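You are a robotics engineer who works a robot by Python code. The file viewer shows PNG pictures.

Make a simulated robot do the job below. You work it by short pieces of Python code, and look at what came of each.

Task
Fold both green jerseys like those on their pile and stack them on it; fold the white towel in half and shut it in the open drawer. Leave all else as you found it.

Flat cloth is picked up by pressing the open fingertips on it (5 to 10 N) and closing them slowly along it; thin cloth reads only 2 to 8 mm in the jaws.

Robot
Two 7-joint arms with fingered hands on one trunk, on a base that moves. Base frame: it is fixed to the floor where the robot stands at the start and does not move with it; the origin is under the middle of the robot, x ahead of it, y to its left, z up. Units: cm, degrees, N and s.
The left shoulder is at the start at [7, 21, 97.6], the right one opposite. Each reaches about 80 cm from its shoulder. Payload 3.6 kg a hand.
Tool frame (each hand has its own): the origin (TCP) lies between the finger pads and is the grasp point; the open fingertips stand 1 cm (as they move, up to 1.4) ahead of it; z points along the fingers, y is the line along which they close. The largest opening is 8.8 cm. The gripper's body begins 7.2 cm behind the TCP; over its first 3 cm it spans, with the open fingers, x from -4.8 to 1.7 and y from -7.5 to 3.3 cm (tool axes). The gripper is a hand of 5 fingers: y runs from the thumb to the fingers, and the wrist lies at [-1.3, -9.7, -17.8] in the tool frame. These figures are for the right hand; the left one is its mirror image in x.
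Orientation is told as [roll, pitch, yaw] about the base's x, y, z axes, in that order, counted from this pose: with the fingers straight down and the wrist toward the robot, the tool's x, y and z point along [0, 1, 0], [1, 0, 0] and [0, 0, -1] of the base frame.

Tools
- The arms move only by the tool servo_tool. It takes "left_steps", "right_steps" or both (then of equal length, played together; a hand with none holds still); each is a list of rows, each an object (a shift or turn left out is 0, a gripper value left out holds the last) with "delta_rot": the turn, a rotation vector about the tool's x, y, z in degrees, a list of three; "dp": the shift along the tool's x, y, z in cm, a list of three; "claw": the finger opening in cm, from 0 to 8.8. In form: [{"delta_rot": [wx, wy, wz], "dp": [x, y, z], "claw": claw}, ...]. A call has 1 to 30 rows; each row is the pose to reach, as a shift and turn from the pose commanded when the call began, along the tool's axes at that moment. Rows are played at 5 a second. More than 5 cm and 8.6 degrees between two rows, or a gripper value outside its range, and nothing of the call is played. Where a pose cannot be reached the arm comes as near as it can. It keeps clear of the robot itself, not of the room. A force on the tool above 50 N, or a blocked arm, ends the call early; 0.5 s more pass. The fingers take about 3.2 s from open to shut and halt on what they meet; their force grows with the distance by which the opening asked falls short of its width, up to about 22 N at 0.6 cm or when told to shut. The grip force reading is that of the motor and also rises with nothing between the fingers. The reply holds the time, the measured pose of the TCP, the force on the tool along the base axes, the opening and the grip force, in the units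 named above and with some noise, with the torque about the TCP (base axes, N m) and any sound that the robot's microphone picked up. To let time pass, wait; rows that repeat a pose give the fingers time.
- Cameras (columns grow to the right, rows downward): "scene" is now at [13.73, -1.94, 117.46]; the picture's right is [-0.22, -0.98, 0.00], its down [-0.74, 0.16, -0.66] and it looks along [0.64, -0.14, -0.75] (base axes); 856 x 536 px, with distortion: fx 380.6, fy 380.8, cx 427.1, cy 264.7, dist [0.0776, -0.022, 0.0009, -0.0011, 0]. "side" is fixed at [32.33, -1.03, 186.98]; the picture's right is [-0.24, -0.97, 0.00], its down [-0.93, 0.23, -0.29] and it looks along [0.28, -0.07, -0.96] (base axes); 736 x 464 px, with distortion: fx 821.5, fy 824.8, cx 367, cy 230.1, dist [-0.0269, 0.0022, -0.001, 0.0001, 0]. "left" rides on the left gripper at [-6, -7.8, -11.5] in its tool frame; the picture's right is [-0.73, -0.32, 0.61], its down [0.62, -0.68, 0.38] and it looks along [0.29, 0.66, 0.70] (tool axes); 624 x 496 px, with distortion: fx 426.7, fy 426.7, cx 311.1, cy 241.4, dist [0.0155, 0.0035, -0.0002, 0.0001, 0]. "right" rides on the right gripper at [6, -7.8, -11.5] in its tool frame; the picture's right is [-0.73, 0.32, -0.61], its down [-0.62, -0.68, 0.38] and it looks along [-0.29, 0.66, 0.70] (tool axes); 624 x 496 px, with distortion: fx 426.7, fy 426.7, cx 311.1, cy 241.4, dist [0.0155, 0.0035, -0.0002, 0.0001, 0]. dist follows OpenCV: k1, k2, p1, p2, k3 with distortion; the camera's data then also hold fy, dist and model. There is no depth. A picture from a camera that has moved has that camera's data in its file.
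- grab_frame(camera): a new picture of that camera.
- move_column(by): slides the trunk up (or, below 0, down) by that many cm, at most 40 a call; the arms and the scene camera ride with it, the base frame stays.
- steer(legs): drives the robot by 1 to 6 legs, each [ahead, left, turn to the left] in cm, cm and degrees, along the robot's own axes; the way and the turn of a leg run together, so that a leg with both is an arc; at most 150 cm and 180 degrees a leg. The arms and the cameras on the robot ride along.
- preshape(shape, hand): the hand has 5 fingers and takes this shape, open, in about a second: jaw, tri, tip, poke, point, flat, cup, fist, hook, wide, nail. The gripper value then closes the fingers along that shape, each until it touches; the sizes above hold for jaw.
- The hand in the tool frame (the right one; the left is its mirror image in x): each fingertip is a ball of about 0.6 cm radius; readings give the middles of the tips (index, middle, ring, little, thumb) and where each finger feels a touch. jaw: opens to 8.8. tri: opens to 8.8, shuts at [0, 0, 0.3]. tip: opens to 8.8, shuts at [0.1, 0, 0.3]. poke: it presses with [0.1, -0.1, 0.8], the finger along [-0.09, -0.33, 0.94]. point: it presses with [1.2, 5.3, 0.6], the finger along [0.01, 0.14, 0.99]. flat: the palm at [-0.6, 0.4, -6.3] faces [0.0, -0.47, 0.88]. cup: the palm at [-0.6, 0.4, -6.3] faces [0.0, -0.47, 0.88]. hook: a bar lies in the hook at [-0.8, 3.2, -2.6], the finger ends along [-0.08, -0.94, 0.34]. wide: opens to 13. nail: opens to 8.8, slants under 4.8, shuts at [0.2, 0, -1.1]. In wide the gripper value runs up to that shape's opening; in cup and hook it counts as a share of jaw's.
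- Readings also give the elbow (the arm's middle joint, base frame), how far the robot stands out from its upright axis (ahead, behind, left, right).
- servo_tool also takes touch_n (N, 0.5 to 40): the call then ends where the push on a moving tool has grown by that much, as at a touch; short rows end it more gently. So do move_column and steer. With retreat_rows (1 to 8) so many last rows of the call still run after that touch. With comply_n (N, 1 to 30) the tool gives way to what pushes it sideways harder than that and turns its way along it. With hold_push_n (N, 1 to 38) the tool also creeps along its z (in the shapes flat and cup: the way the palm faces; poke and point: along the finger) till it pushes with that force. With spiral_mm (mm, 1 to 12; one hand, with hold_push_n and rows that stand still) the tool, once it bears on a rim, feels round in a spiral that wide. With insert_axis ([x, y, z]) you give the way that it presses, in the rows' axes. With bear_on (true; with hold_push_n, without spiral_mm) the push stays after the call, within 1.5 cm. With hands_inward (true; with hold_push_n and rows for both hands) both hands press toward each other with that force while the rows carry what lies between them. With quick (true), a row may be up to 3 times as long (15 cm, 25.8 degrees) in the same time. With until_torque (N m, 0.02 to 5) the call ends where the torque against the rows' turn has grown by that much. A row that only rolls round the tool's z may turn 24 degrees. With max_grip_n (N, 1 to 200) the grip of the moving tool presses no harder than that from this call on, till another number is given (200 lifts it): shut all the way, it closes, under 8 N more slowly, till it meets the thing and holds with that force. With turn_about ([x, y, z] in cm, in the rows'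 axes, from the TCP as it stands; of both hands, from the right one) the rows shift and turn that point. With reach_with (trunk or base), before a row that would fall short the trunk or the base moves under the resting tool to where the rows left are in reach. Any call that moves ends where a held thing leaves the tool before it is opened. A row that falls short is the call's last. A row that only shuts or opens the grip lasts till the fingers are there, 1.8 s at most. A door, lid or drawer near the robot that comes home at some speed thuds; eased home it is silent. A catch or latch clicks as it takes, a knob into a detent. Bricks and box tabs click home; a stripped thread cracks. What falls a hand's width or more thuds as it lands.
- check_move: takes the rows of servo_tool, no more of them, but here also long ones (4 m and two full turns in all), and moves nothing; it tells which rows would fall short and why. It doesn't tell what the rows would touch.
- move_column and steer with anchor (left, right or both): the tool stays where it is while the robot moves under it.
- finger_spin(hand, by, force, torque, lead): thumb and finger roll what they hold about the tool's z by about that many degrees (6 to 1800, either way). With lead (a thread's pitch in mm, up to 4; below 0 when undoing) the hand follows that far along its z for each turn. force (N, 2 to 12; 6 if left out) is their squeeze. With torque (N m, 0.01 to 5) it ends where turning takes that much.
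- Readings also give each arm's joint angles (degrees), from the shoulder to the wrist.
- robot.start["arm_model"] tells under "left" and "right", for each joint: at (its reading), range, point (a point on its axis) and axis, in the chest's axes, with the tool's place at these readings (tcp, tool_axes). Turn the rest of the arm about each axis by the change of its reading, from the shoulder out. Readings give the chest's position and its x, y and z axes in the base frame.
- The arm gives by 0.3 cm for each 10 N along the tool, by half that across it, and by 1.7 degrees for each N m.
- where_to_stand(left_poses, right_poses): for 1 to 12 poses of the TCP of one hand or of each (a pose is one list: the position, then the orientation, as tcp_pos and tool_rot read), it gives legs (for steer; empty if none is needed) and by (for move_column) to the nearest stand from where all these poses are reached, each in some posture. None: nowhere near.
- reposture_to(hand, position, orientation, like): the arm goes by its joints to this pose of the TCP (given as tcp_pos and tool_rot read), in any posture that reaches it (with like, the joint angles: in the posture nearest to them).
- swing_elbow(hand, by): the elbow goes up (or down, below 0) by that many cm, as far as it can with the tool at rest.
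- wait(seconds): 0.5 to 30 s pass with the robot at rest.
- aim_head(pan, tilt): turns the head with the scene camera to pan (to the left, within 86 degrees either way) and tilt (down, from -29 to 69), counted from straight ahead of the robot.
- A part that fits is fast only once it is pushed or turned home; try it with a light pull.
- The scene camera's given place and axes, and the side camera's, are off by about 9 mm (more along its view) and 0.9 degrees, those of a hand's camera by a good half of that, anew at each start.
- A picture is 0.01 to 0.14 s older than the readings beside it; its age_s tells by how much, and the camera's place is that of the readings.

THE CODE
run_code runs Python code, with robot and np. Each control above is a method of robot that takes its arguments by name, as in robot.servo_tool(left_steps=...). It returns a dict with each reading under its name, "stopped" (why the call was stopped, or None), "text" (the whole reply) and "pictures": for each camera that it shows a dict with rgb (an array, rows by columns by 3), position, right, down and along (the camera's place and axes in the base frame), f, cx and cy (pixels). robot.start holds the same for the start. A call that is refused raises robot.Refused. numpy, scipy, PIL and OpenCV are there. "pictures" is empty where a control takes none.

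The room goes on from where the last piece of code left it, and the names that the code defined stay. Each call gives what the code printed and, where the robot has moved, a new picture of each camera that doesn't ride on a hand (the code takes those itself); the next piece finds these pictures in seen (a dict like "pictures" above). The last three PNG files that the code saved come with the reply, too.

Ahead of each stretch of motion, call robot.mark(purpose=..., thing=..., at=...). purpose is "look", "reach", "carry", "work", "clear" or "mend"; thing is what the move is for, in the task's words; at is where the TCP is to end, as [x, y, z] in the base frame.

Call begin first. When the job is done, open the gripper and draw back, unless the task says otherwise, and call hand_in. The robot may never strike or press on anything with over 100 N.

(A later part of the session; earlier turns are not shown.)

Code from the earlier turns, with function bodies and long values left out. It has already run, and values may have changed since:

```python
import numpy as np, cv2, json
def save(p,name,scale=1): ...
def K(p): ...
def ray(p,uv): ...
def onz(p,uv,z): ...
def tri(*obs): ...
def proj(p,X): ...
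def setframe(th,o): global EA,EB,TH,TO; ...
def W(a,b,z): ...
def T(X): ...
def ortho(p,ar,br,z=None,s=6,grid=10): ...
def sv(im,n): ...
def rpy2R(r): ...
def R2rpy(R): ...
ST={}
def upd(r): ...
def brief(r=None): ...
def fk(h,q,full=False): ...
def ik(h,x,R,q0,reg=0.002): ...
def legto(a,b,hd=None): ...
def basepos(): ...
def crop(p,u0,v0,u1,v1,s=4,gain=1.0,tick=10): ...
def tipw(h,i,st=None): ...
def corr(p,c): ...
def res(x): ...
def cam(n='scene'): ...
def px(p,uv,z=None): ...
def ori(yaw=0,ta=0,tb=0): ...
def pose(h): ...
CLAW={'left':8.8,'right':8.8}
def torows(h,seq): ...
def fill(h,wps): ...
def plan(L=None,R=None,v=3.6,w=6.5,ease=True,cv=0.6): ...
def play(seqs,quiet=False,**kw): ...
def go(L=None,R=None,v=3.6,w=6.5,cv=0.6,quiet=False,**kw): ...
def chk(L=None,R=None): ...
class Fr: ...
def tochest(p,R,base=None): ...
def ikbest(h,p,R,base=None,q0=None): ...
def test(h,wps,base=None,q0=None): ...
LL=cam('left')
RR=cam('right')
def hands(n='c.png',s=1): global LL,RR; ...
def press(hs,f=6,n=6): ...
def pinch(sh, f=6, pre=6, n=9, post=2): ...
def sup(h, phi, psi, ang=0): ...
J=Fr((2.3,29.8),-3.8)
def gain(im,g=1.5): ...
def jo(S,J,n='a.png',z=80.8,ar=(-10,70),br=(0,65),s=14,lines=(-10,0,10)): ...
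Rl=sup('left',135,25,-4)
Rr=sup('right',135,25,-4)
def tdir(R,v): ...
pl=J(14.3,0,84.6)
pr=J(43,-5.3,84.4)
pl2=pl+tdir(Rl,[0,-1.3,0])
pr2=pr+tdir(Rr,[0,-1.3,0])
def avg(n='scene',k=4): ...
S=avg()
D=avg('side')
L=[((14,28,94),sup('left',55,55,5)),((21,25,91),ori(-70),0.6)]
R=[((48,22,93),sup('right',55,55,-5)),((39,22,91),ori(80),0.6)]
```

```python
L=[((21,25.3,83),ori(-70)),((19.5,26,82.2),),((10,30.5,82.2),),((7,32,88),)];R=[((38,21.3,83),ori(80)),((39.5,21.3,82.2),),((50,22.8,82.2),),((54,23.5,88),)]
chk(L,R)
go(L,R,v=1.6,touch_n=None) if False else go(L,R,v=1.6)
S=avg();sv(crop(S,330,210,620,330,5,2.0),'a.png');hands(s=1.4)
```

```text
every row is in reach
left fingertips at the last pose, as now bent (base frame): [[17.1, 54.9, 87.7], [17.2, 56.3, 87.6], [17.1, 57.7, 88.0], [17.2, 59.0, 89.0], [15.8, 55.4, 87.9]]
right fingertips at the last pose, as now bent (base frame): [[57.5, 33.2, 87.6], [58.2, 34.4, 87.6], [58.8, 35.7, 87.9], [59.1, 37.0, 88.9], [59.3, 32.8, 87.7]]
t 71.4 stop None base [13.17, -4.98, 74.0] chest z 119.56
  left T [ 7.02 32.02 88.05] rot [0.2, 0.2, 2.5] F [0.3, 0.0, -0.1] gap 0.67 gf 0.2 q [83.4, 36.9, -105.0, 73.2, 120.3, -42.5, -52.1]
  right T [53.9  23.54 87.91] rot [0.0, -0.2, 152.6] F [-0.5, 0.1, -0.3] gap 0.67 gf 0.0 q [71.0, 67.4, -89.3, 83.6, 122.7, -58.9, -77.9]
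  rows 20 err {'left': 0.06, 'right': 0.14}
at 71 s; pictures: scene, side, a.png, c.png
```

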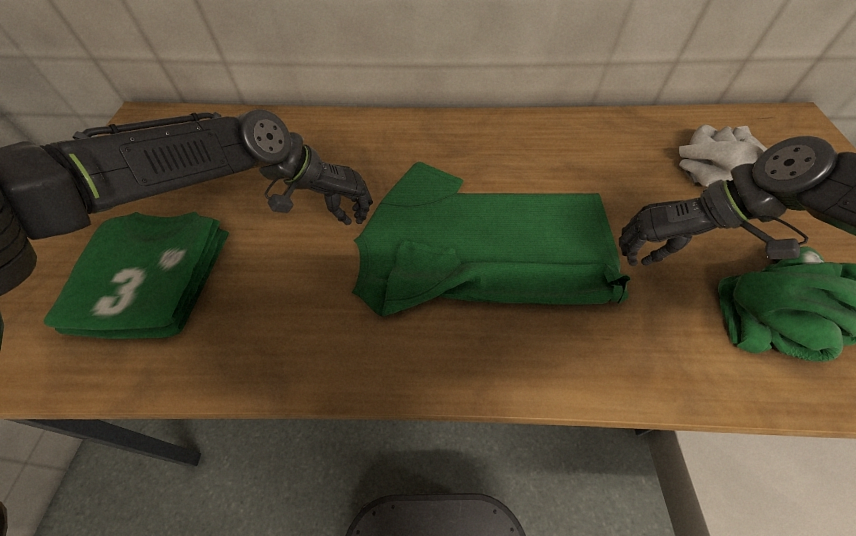

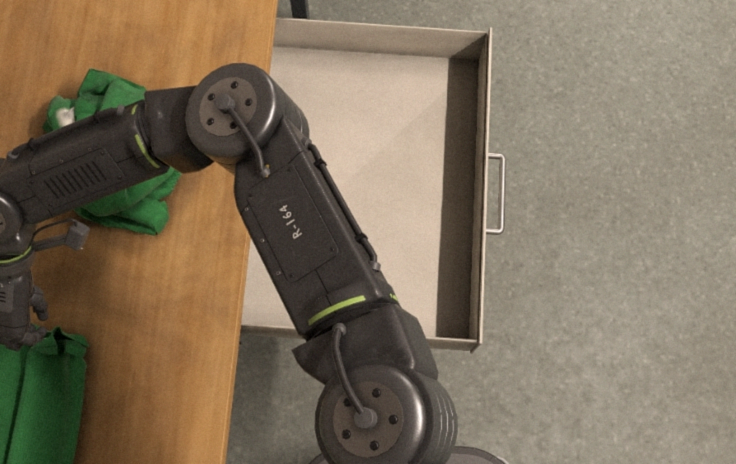

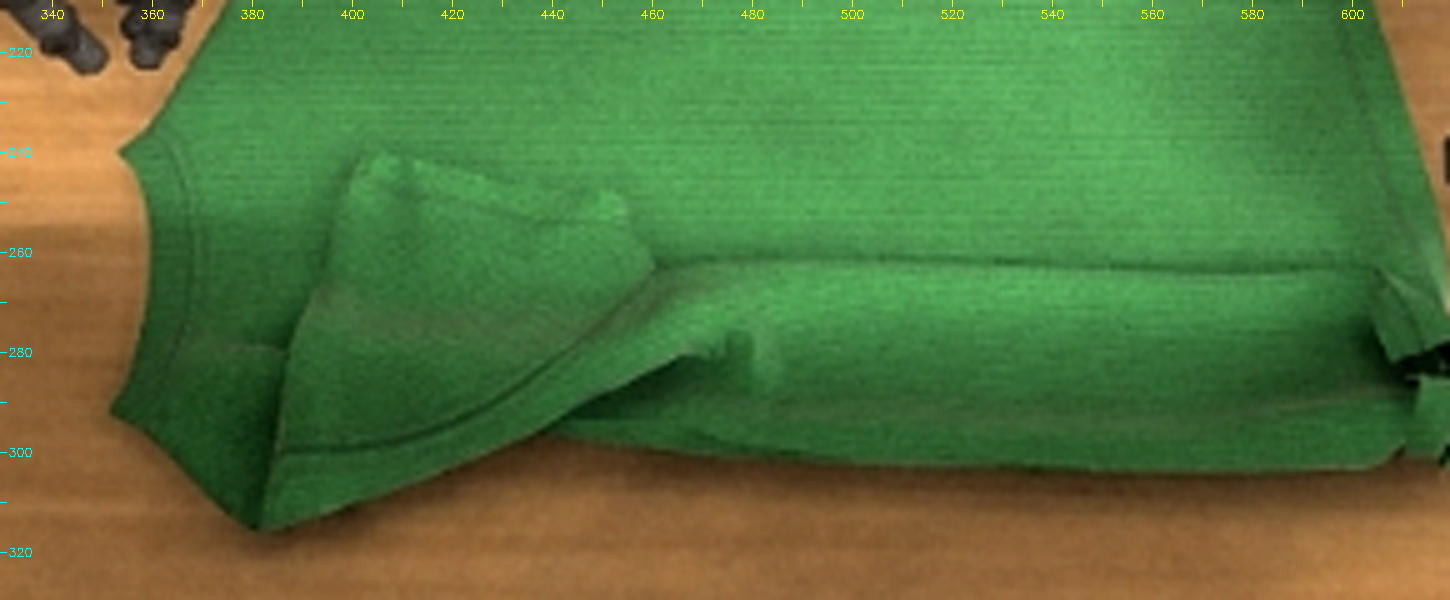

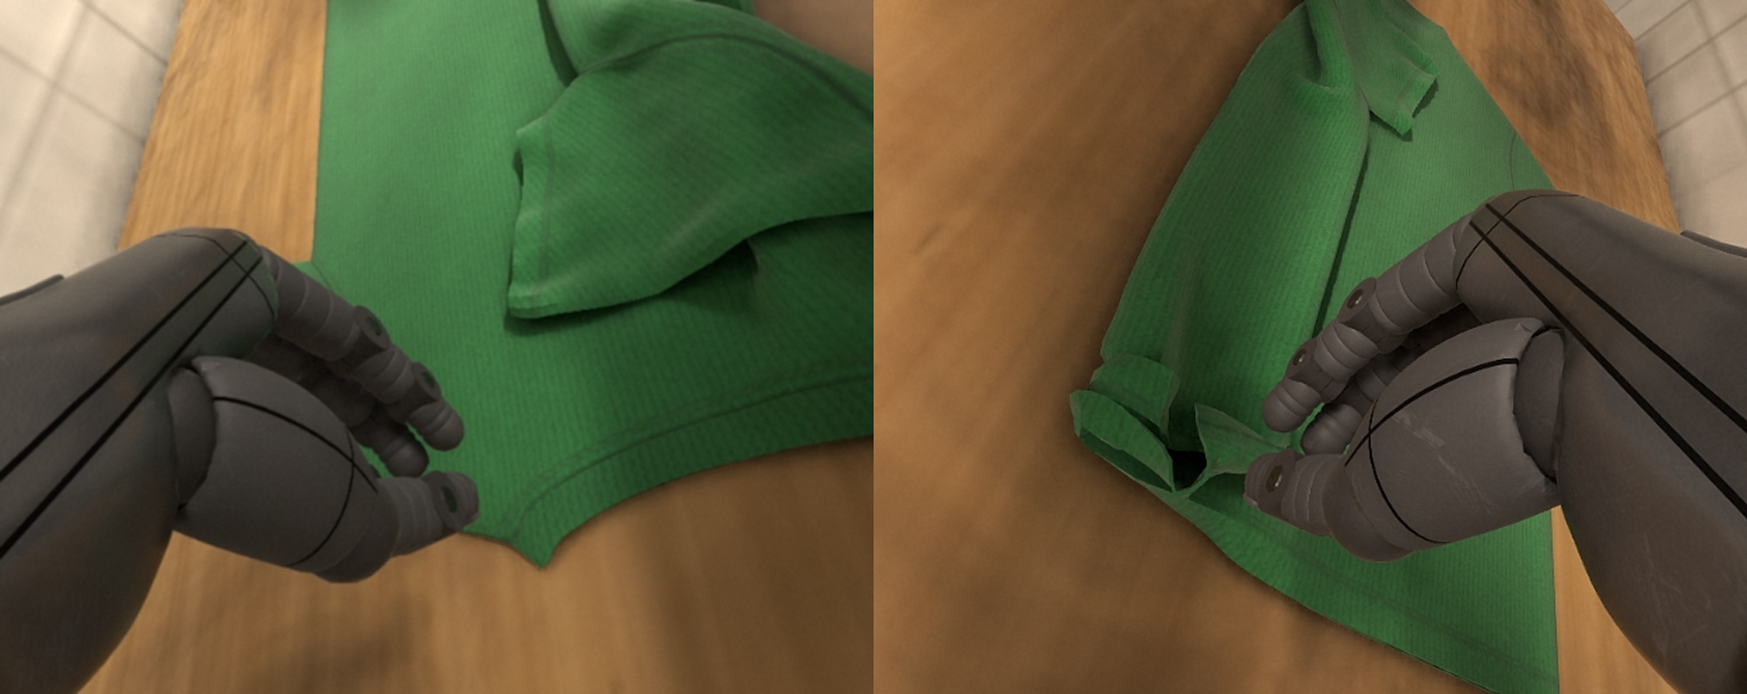

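```python
def fitJ(cf,hf,af=None):
    # far collar tip (0,5.8), far hem corner (50.1,18.2)
    d=np.array(hf[:2])-np.array(cf[:2]);ang=np.degrees(np.arctan2(d[1],d[0])-np.arctan2(12.4,50.1))
    F=Fr((0,0),ang);return Fr(np.array(cf[:2])-F(0,5.8,0)[:2],ang)
cf=px(S,(353.5,240));hf=px(S,(599.5,193.5));print(cf,hf,np.linalg.norm(hf-cf))
J=fitJ(cf,hf);print(J.o,J.ang)
jo(S,J,z=80.5)
for u in((381,316),(440,297),(520,303),(600,303),(405,240),(452,248),(460,263),(604,263)):
    print(u,J.inv(px(S,u,81)))
print(T(tri((S,(405,241)),(LL,(510/1.4,305/1.4)))[0]),T(tri((S,(452,248.5)),(LL,(520/1.4,128/1.4)))[0]))
print(T(tri((S,(478,279)),(RR,(1325/1.4-624,85/1.4)))[0]),T(tri((S,(607,281)),(RR,(1197/1.4-624,405/1.4)))[0]))
```

```text
[ 5.2  33.36 80.3 ] [55.27 45.9  80.3 ] 51.62368862773938
[ 5.21 27.56] 0.16262560586150995
(381, 316) [  6.87 -11.  ]
(440, 297) [16.82 -7.28]
(520, 303) [30.46 -8.34]
(600, 303) [43.76 -8.17]
(405, 240) [10.12  5.29]
(452, 248) [19.14  3.39]
(460, 263) [20.54 -0.07]
(604, 263) [46.43  0.06]
[15.41 32.48 81.43] [24.33 30.5  81.68]
[28.75 23.83 81.76] [50.76 23.25 81.89]
at 71 s; pictures: a.png
```

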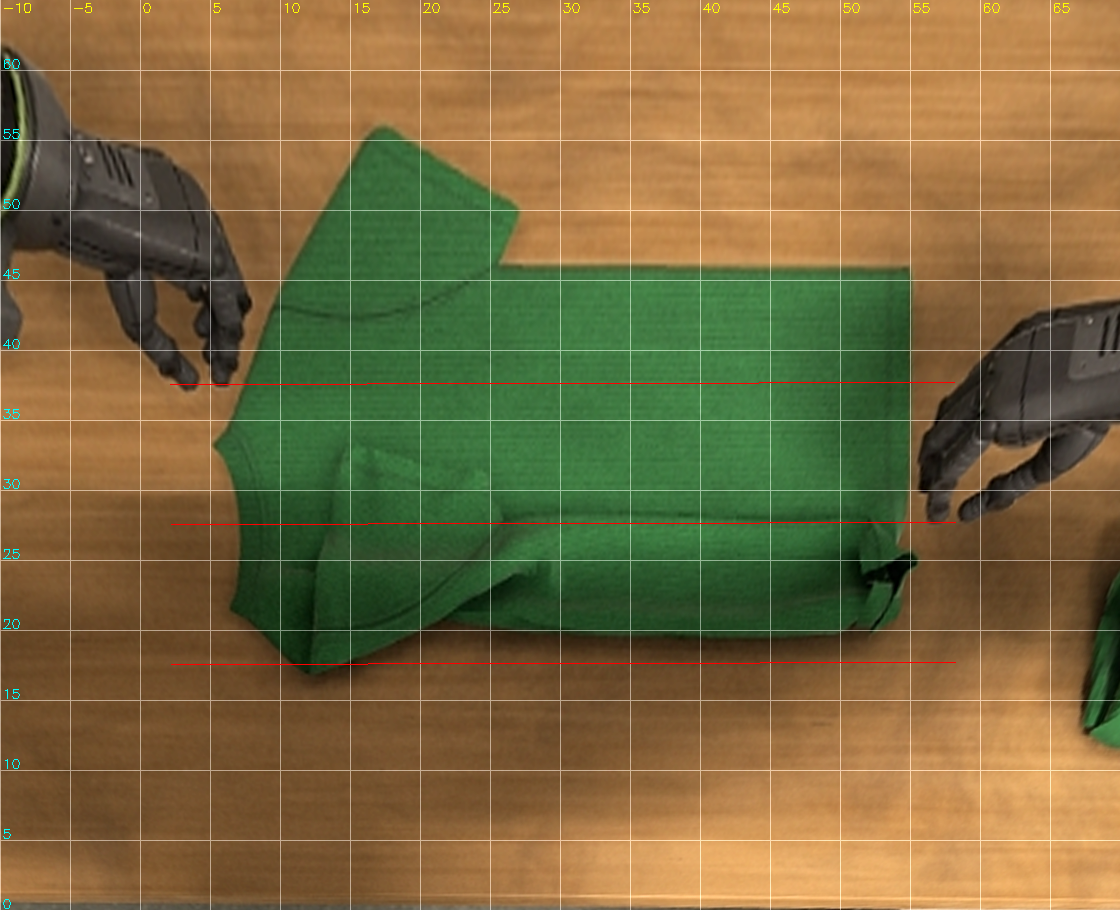

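```python
robot.mark(purpose="mend",thing="smooth the near shoulder and hem of the first jersey",at=W(10,26,82.3).tolist())
L=[((12,18,89),ori(-60)),((16,10.5,86),ori(-55)),((16,11,82.6),)];R=[((49,23,86.5),ori(80)),((46.5,23,84),),((46,23,82.4),)]
go(L,R,v=2.4,quiet=True)
upd(robot.servo_tool(right_steps=[{'dp':[0,0,0]}]*4,hold_push_n=4,bear_on=True));brief()
go(L=[((13.5,17.5,82.6),),((10.5,25,82.3),)],v=1.5)
S=avg();sv(crop(S,330,210,640,340,4,2.0),'a.png');hands(s=1.4)
```

```text
t 75.9 stop None base [13.17, -4.98, 74.0] chest z 119.44
  left T [15.98 10.92 82.68] rot [-0.2, 0.0, 17.4] F [-0.5, -0.1, 0.2] gap 0.67 gf 0.0 q [75.5, 44.3, -114.4, 124.7, 30.7, -40.1, 49.6]
  right T [46.04 22.97 81.9 ] rot [0.0, -0.2, 152.6] F [0.2, 0.0, 0.3] gap 0.67 gf 0.2 q [66.1, 59.5, -92.7, 87.1, 116.6, -46.3, -70.2]
t 79.1 stop None base [13.17, -4.98, 74.0] chest z 119.59
  left T [10.45 25.01 82.26] rot [-0.2, 0.0, 17.4] F [-0.2, 0.0, -0.1] gap 0.67 gf 0.1 q [87.8, 37.9, -123.7, 94.7, 80.3, -18.3, 6.0]
  right T [45.96 22.97 81.35] rot [0.0, -0.2, 152.6] F [0.1, -0.3, 4.3] gap 0.55 gf 0.1 q [65.2, 58.9, -92.6, 86.2, 116.8, -45.8, -71.1]
  rows 13 err {'left': 0.06}
at 79 s; pictures: scene, side, a.png, c.png
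```

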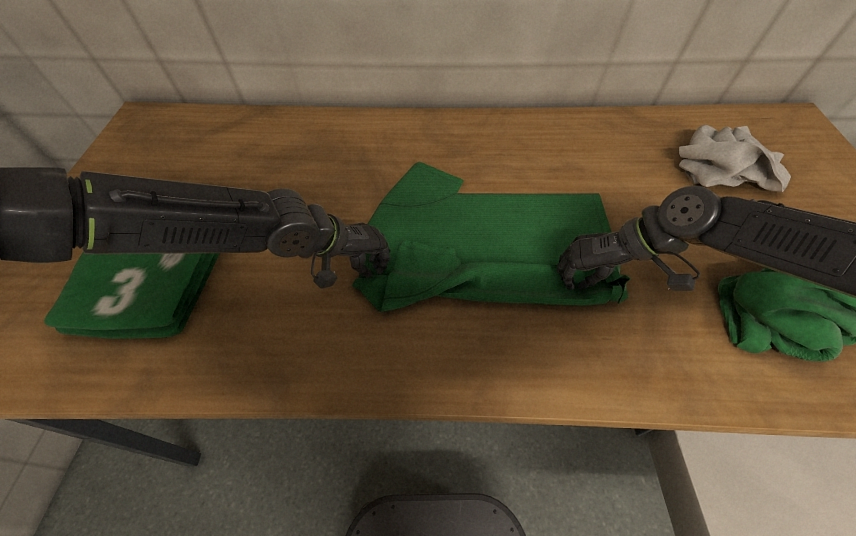

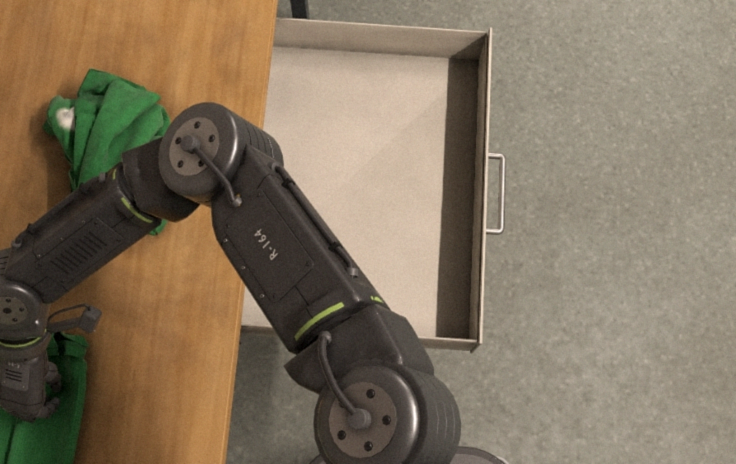

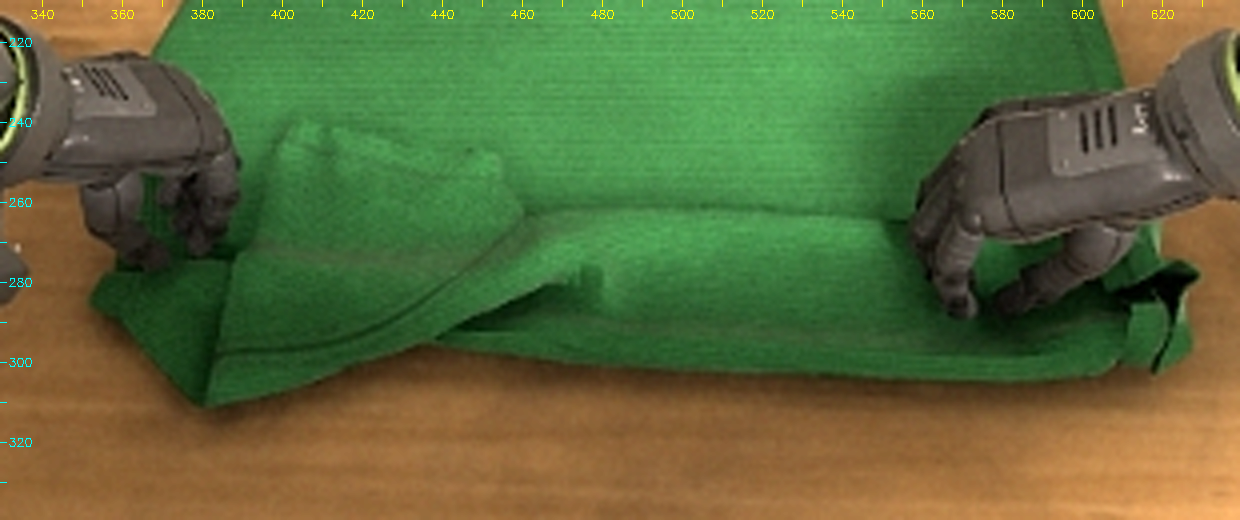

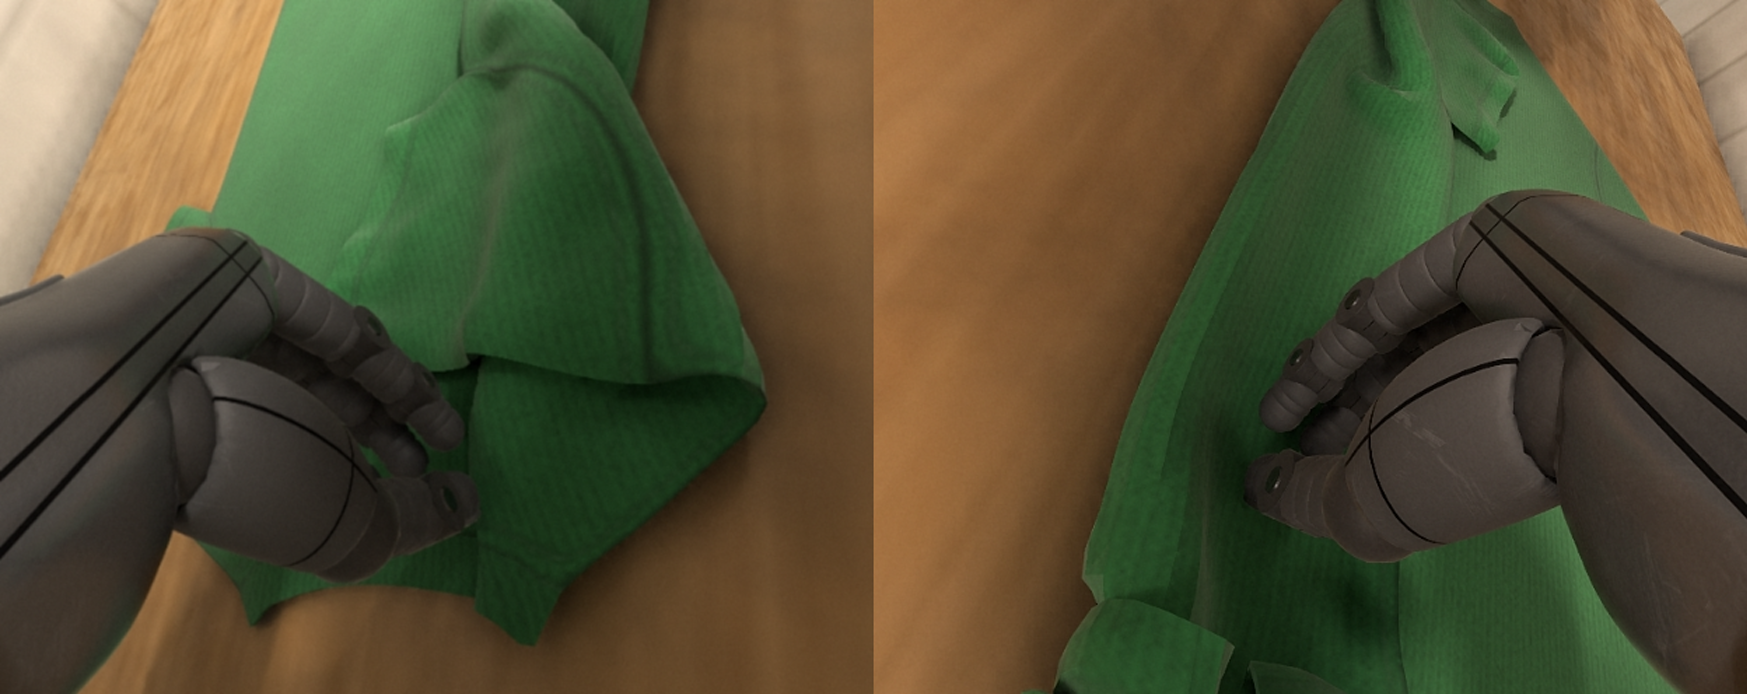

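```python
robot.mark(purpose="mend",thing="take the near sleeve of the first jersey to pull out a pleat",at=W(17.8,26.5,81.5).tolist())
go(L=[((12,27,86),ori(-45),3),((18.6,30,85),ori(-14),7),((18.8,30,81.55),ori(-12))],v=2,cv=.8)
hands('a.png')
def close(sh,n=14,post=3,dz=0,**kw):
    k_={}
    for h,k in sh.items():
        c0=CLAW[h];rows=[{'dp':[0,round(k*c0/2*i/n,3),dz*i/n],'claw':round(c0*(1-i/n),2)} for i in range(1,n+1)]
        k_[h+'_steps']=rows+[rows[-1]]*post;CLAW[h]=0.
    r=upd(robot.servo_tool(**k_,**kw));brief();return r
r=close({'left':-1});print(ST['left_fingertips'])
hands(s=1.4)
```

```text
t 82.2 stop None base [13.17, -4.98, 74.0] chest z 119.42
  left T [18.86 29.97 81.62] rot [0.1, 0.0, 60.4] F [-0.6, 0.2, 0.4] gap 6.98 gf 0.0 q [75.5, 21.0, -106.9, 86.7, 37.2, -52.5, 77.1]
  right T [46.01 22.95 81.34] rot [0.0, -0.2, 152.6] F [-0.4, -1.0, 4.1] gap 0.6 gf 0.1 q [65.4, 59.0, -92.5, 86.4, 116.7, -45.9, -70.9]
  rows 12 err {'left': 0.1}
t 86.2 stop None base [13.17, -4.98, 74.0] chest z 119.42
  left T [18.13 26.63 81.61] rot [0.1, -0.1, 60.4] F [0.6, 0.0, -0.2] gap 0.12 gf 21.7 q [75.2, 24.8, -107.9, 95.8, 32.8, -56.4, 82.2]
  right T [46.01 22.97 81.34] rot [-0.1, 0.1, 152.5] F [-0.2, -0.1, 4.2] gap 0.58 gf 0.1 q [65.6, 59.0, -92.6, 86.6, 116.2, -45.9, -70.3]
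[[-1.22, 0.43, 0.26], [0.8, 0.7, 0.37], [2.32, 0.09, 0.14], [3.61, 0.18, -0.98], [-0.06, -0.27, 0.02]]
at 86 s; pictures: scene, side, a.png, c.png
```

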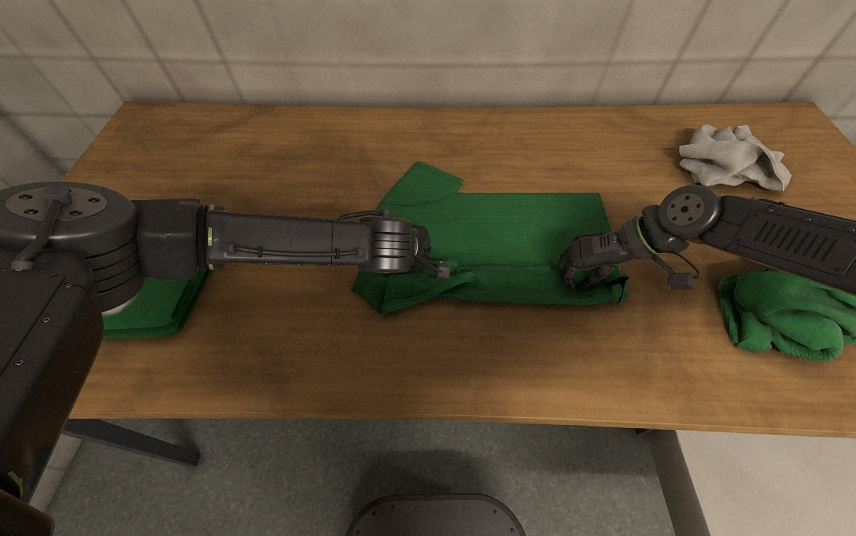

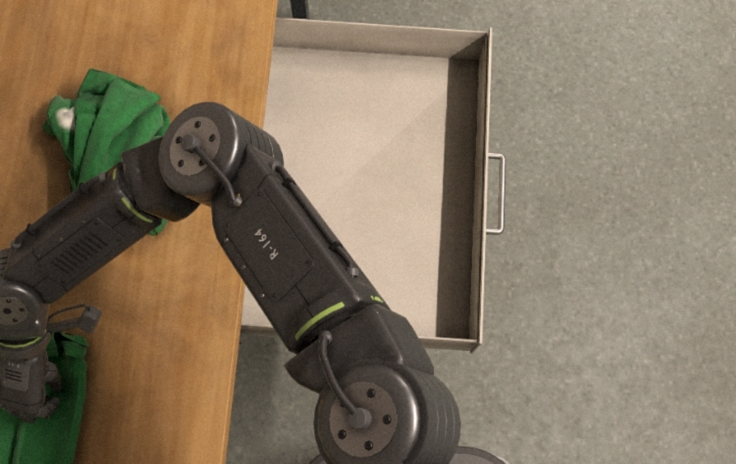

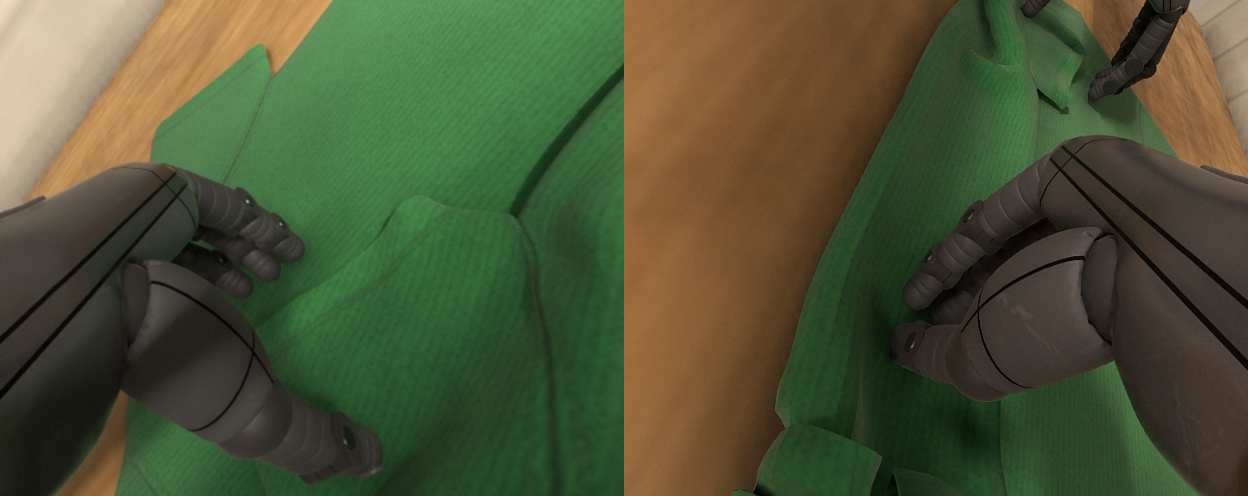

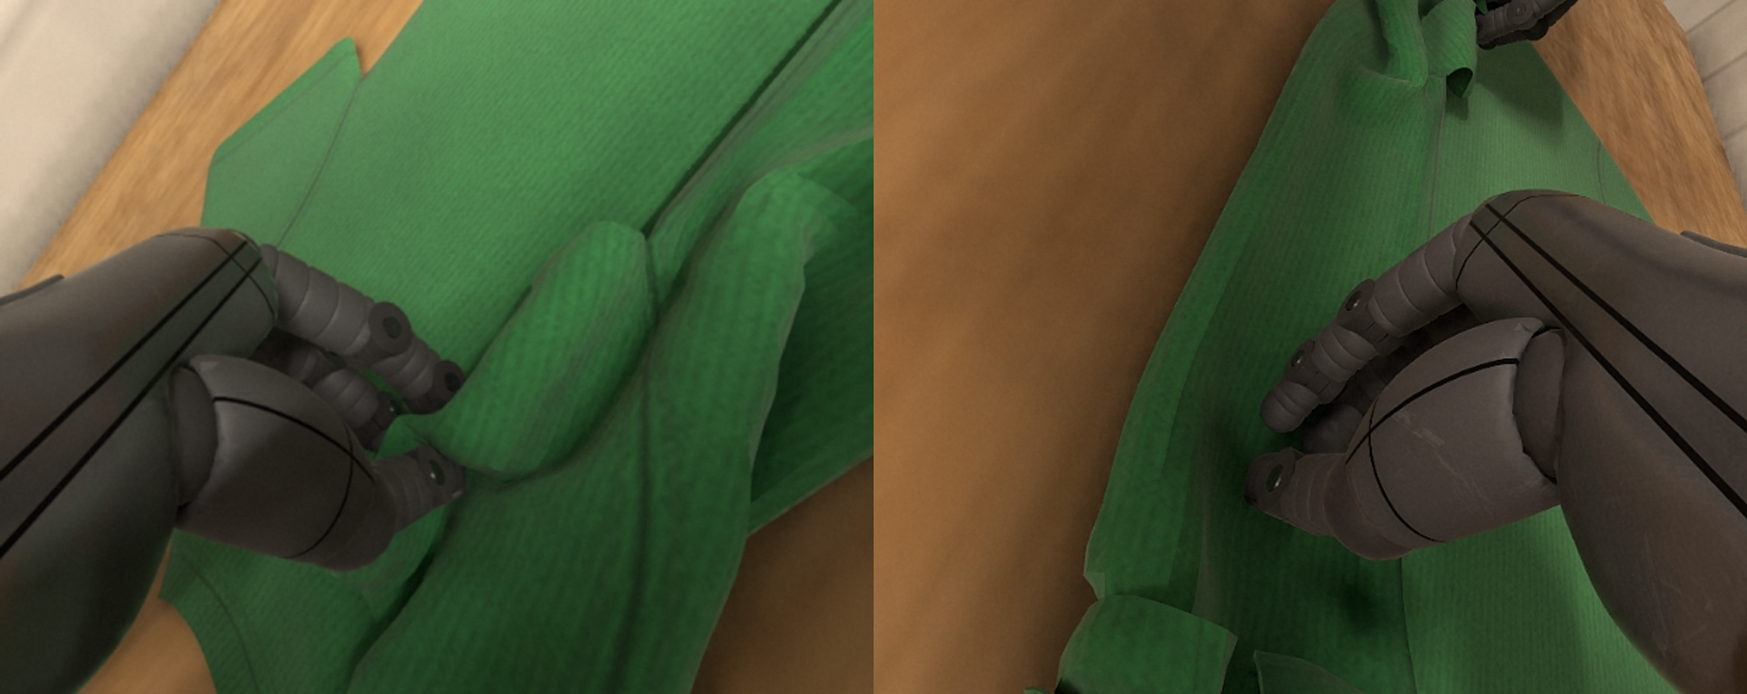

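```python
robot.mark(purpose="mend",thing="draw the pleat out of the first jersey's near shoulder",at=W(*J(14,-18,90)).tolist())
L=[(J(13.3,-5,87),ori(-15,5)),(J(13.7,-11,91),ori(-20,12)),(J(14,-17.5,90),ori(-25,20))]
chk(L)
go(L=L,v=2)
S=avg();sv(crop(S,330,180,640,380,4,2.0),'a.png');hands(s=1.4)
```

```text
left hand would fall short: row 3 (row 3: joint 3, 6 at its end (1 is at the shoulder); short by 0.9 cm and 1.0 degrees; another posture of the arm reaches the last pose; with reach_with the robot looks for a place from which the rows are in reach)
left fingertips at the last pose, as now bent (base frame): [[22.6, 30.4, 89.6], [21.3, 31.9, 89.9], [19.8, 32.4, 90.2], [18.8, 32.9, 91.5], [21.3, 30.5, 89.9]]
t 89.5 stop None base [13.17, -4.98, 74.0] chest z 119.52
  left T [19.28 11.02 90.36] rot [8.2, -17.2, 47.1] F [2.9, 0.6, -1.3] gap 0.0 gf 22.0 q [112.0, -2.7, -146.8, 139.3, 14.5, -81.6, 142.0]
  right T [45.94 22.96 81.41] rot [0.1, 0.0, 152.6] F [-3.1, -0.6, 3.5] gap 0.48 gf 0.1 q [65.7, 58.9, -92.8, 86.5, 116.3, -46.0, -70.4]
  rows 13 err {'left': 0.99}
at 90 s; pictures: scene, side, a.png, c.png
```

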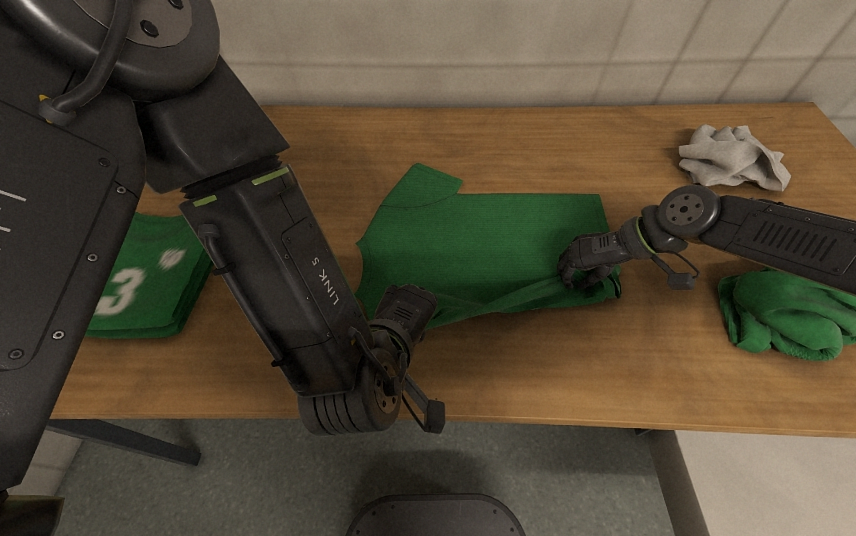

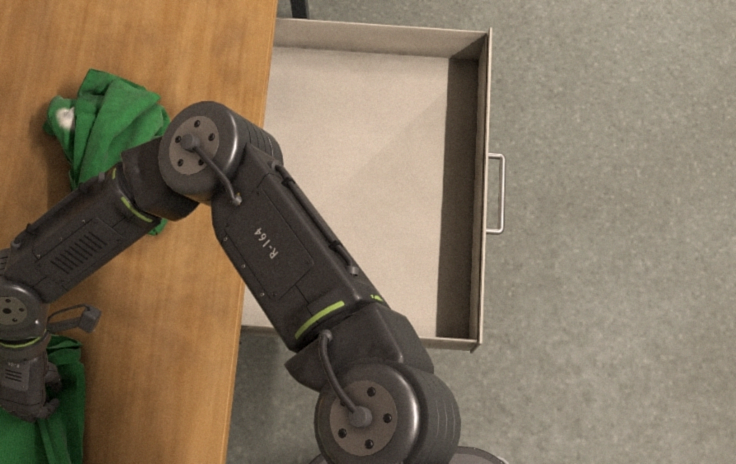

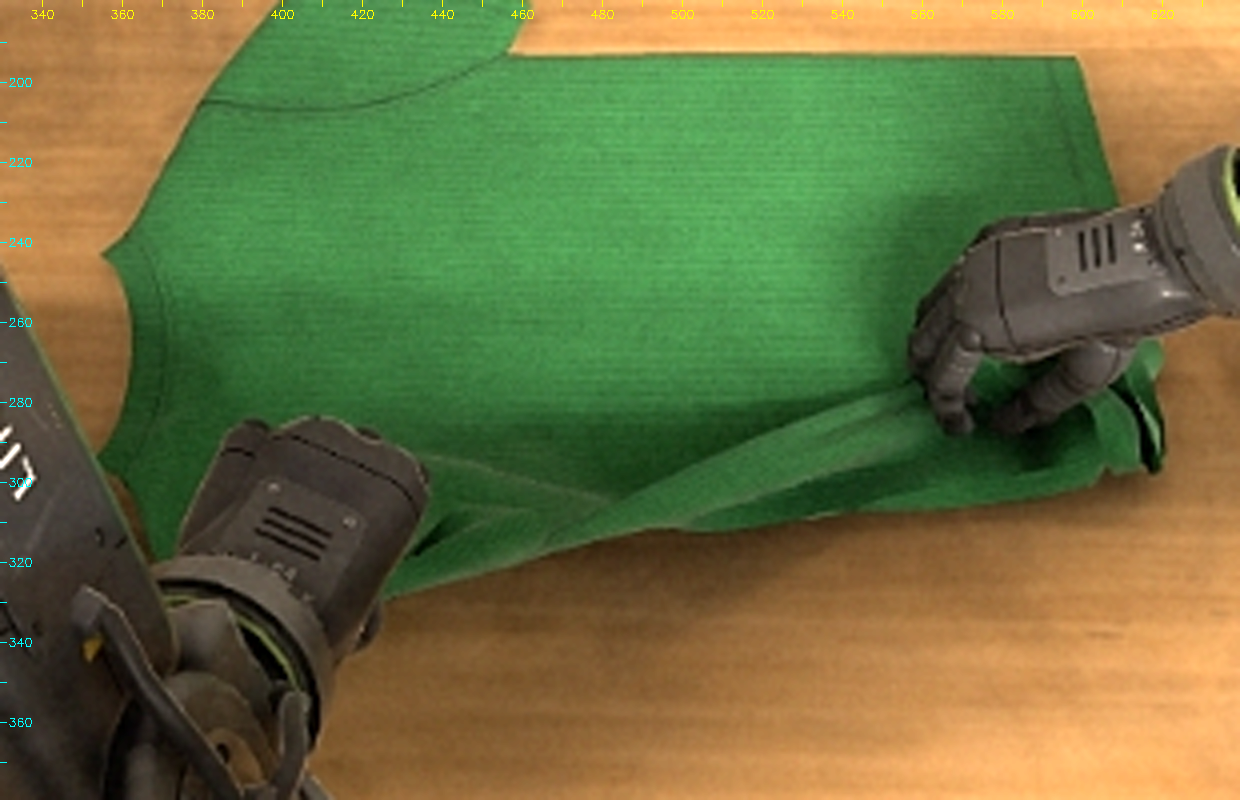

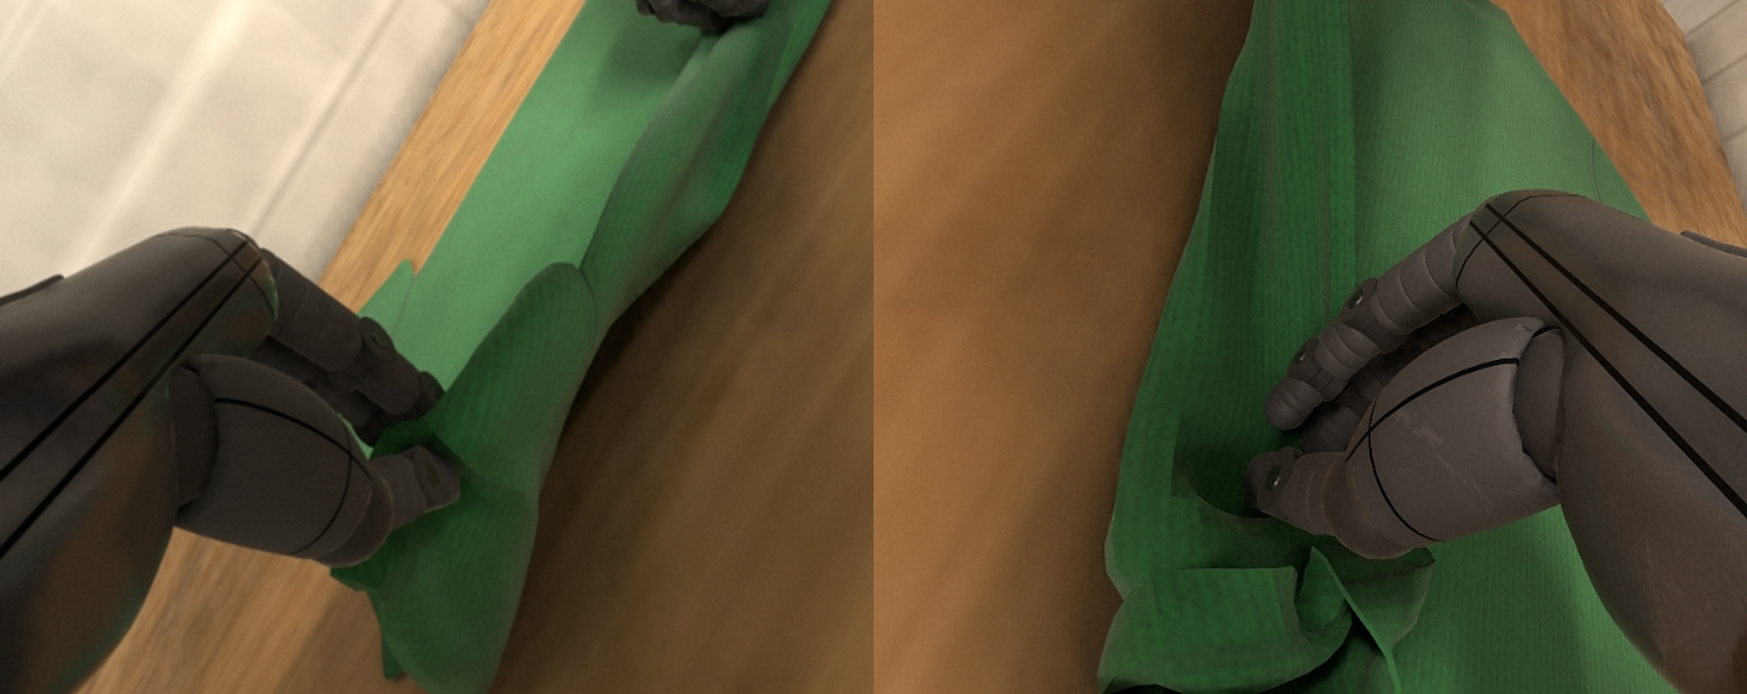

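```python
robot.mark(purpose="work",thing="lay the near sleeve of the first jersey over",at=W(*J(13.5,1.5,82)).tolist())
L=[(J(14,-11,91),ori(-25,10)),(J(13.7,-3.5,88),ori(-28,2)),(J(13.4,1.3,82.2),ori(-30,0))]
go(L=L,v=1.8)
S=avg();sv(crop(S,330,180,640,380,4,2.0),'a.png');hands(s=1.4)
```

```text
t 93.1 stop None base [13.17, -4.98, 74.0] chest z 119.23
  left T [18.69 28.74 82.05] rot [-0.2, 0.3, 42.3] F [-0.2, -0.2, 0.2] gap 0.0 gf 22.0 q [89.7, 19.5, -126.5, 89.1, 44.9, -30.8, 73.0]
  right T [46.03 22.93 81.35] rot [-0.1, 0.1, 152.5] F [-0.6, -0.5, 4.0] gap 0.53 gf 0.0 q [65.9, 59.2, -92.8, 87.0, 116.1, -46.0, -70.0]
  rows 14 err {'left': 0.23}
at 93 s; pictures: scene, side, a.png, c.png
```

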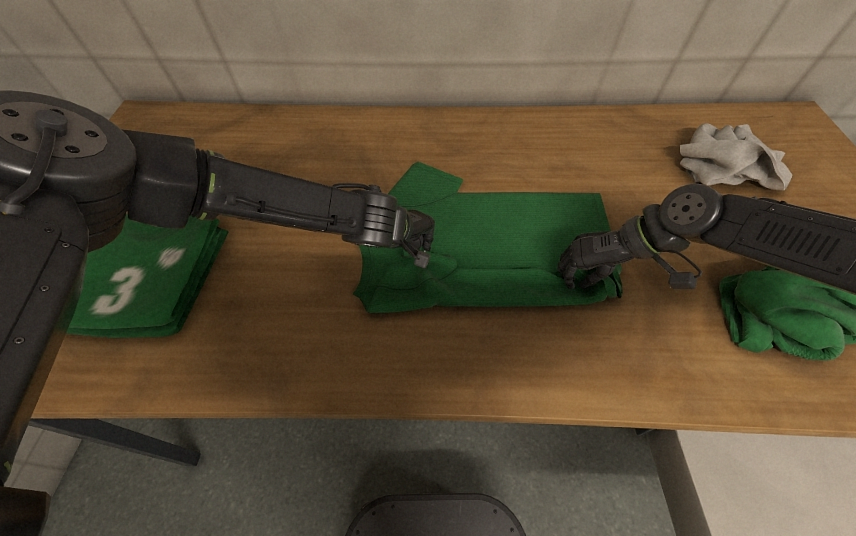

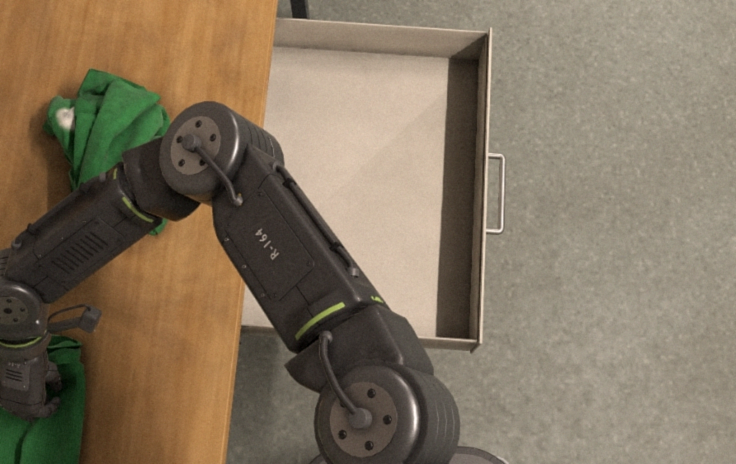

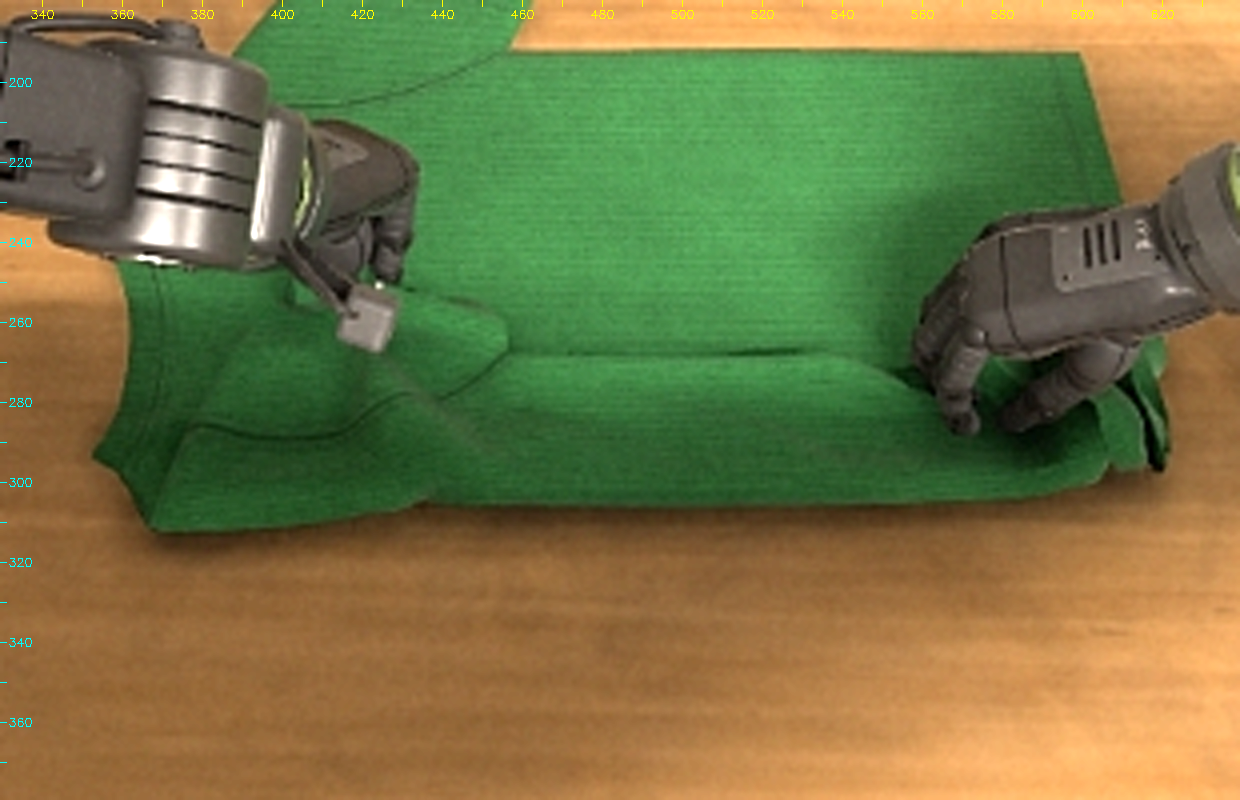

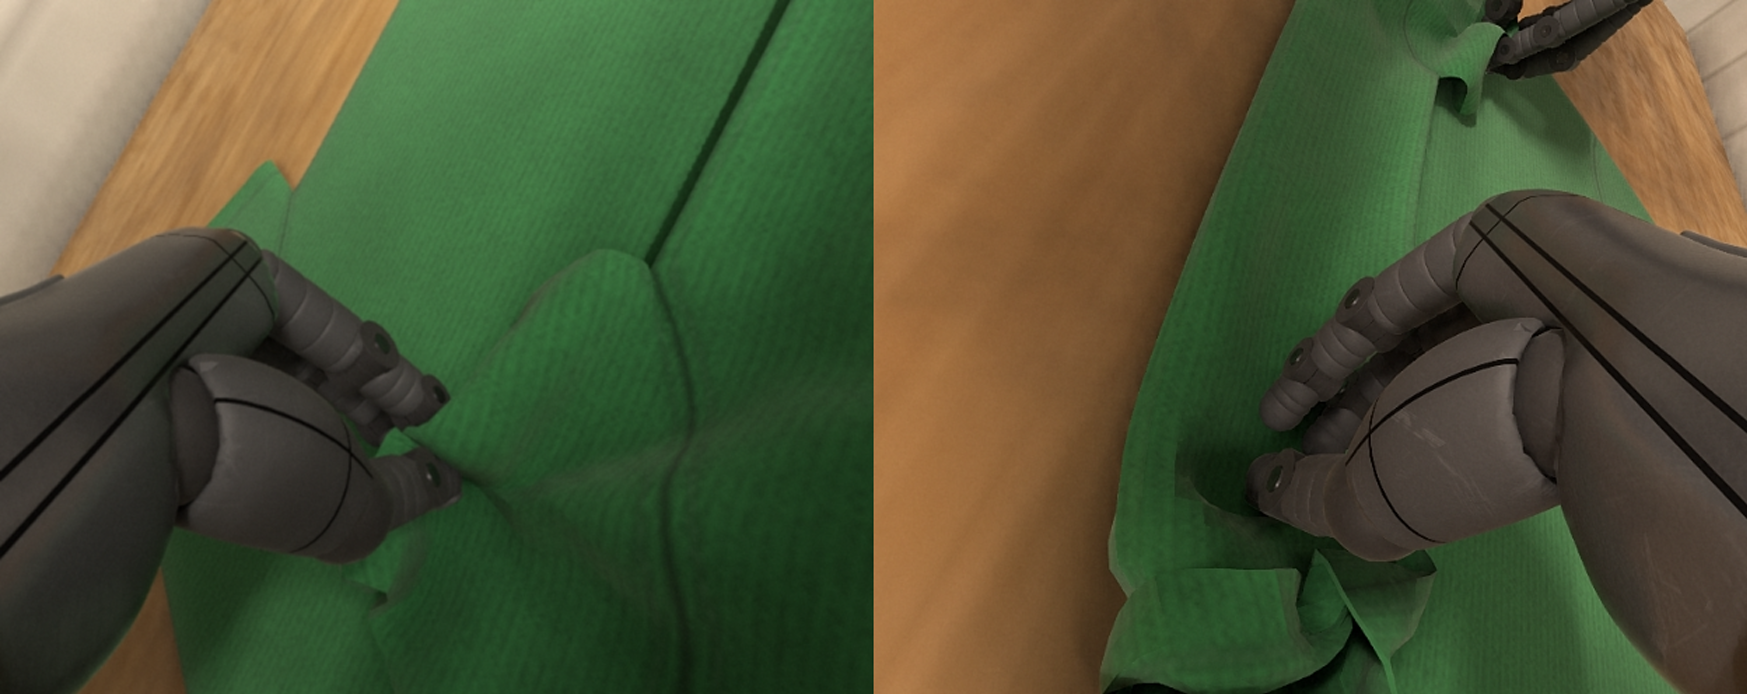

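```python
Rl=ori(-30);p0=J(13.6,2.0,82.0)
go(L=[(p0,Rl),(p0+tdir(Rl,[0,3.2,.3]),Rl,6.4)],v=1,cv=.7,quiet=True)
upd(robot.servo_tool(left_steps=[{'dp':[0,0,0]}]*5,hold_push_n=3,bear_on=True));brief()
robot.mark(purpose="mend",thing="smooth the hem lip of the first jersey",at=W(59,23,86).tolist())
go(R=[((46.3,22.3,81.8),),((51,21.8,81.7),),((58,21.8,81.7),),((61,24,88),)],v=1.5)
S=avg();sv(crop(S,330,180,640,380,4,2.0),'a.png');hands(s=1.4)
```

```text
t 98.3 stop None base [13.17, -4.98, 74.0] chest z 119.55
  left T [20.4  32.44 81.3 ] rot [0.0, 0.0, 42.3] F [-0.2, 0.1, 2.7] gap 6.34 gf 0.0 q [86.2, 13.6, -124.8, 75.9, 54.6, -27.2, 62.2]
  right T [46.03 22.96 81.25] rot [-0.1, 0.1, 152.6] F [-0.2, 0.1, 4.5] gap 0.38 gf 0.1 q [65.4, 58.8, -92.7, 86.4, 116.2, -45.7, -70.5]
!! STOP stopped in row 12 (right hand): the held thing left the tool; the commanded pose is now the measured one {'right': 6.44}
t: 101.0
left_tcp_pos: [29.23, 51.82, 81.34]
left_tool_rot: [0.0, 0.1, 42.3]
left_wrist_force: [-0.7, -0.6, 3.6]
left_still pressing with: 3
left_torque: [-0.1, 0.08, 0.0]
left_finger_gap: 6.43
left_gripper_force: 10.8
left_shape: jaw
left_fingertips: [[-0.42, 3.42, 0.27], [0.86, 3.76, 0.32], [2.32, 3.46, 0.01], [3.62, 3.33, -1.03], [-0.01, -3.62, 0.32]]
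left_joint angles: [86.6, 13.8, -124.9, 76.2, 54.9, -27.3, 62.1]
left_elbow: [-1.7, 38.0, 115.9]
right_tcp_pos: [62.96, 30.23, 82.18]
right_too
t 101.0 stop stopped in row 12 (right hand): the held thing left the tool; the commanded pose is now the measured one base [13.18, -4.98, 74.0] chest z 119.39
  left T [20.41 32.46 81.34] rot [0.0, 0.1, 42.3] F [-0.7, -0.6, 3.6] gap 6.43 gf 10.8 q [86.6, 13.8, -124.9, 76.2, 54.9, -27.3, 62.1]
  right T [59.07 22.01 82.18] rot [-0.1, 0.2, 152.6] F [-0.4, 0.1, 0.5] gap 0.67 gf 0.0 q [62.9, 67.2, -88.3, 73.6, 127.8, -58.8, -91.9]
  rows 16 err {'right': 6.44}
at 102 s; pictures: scene, side, a.png, c.png
```

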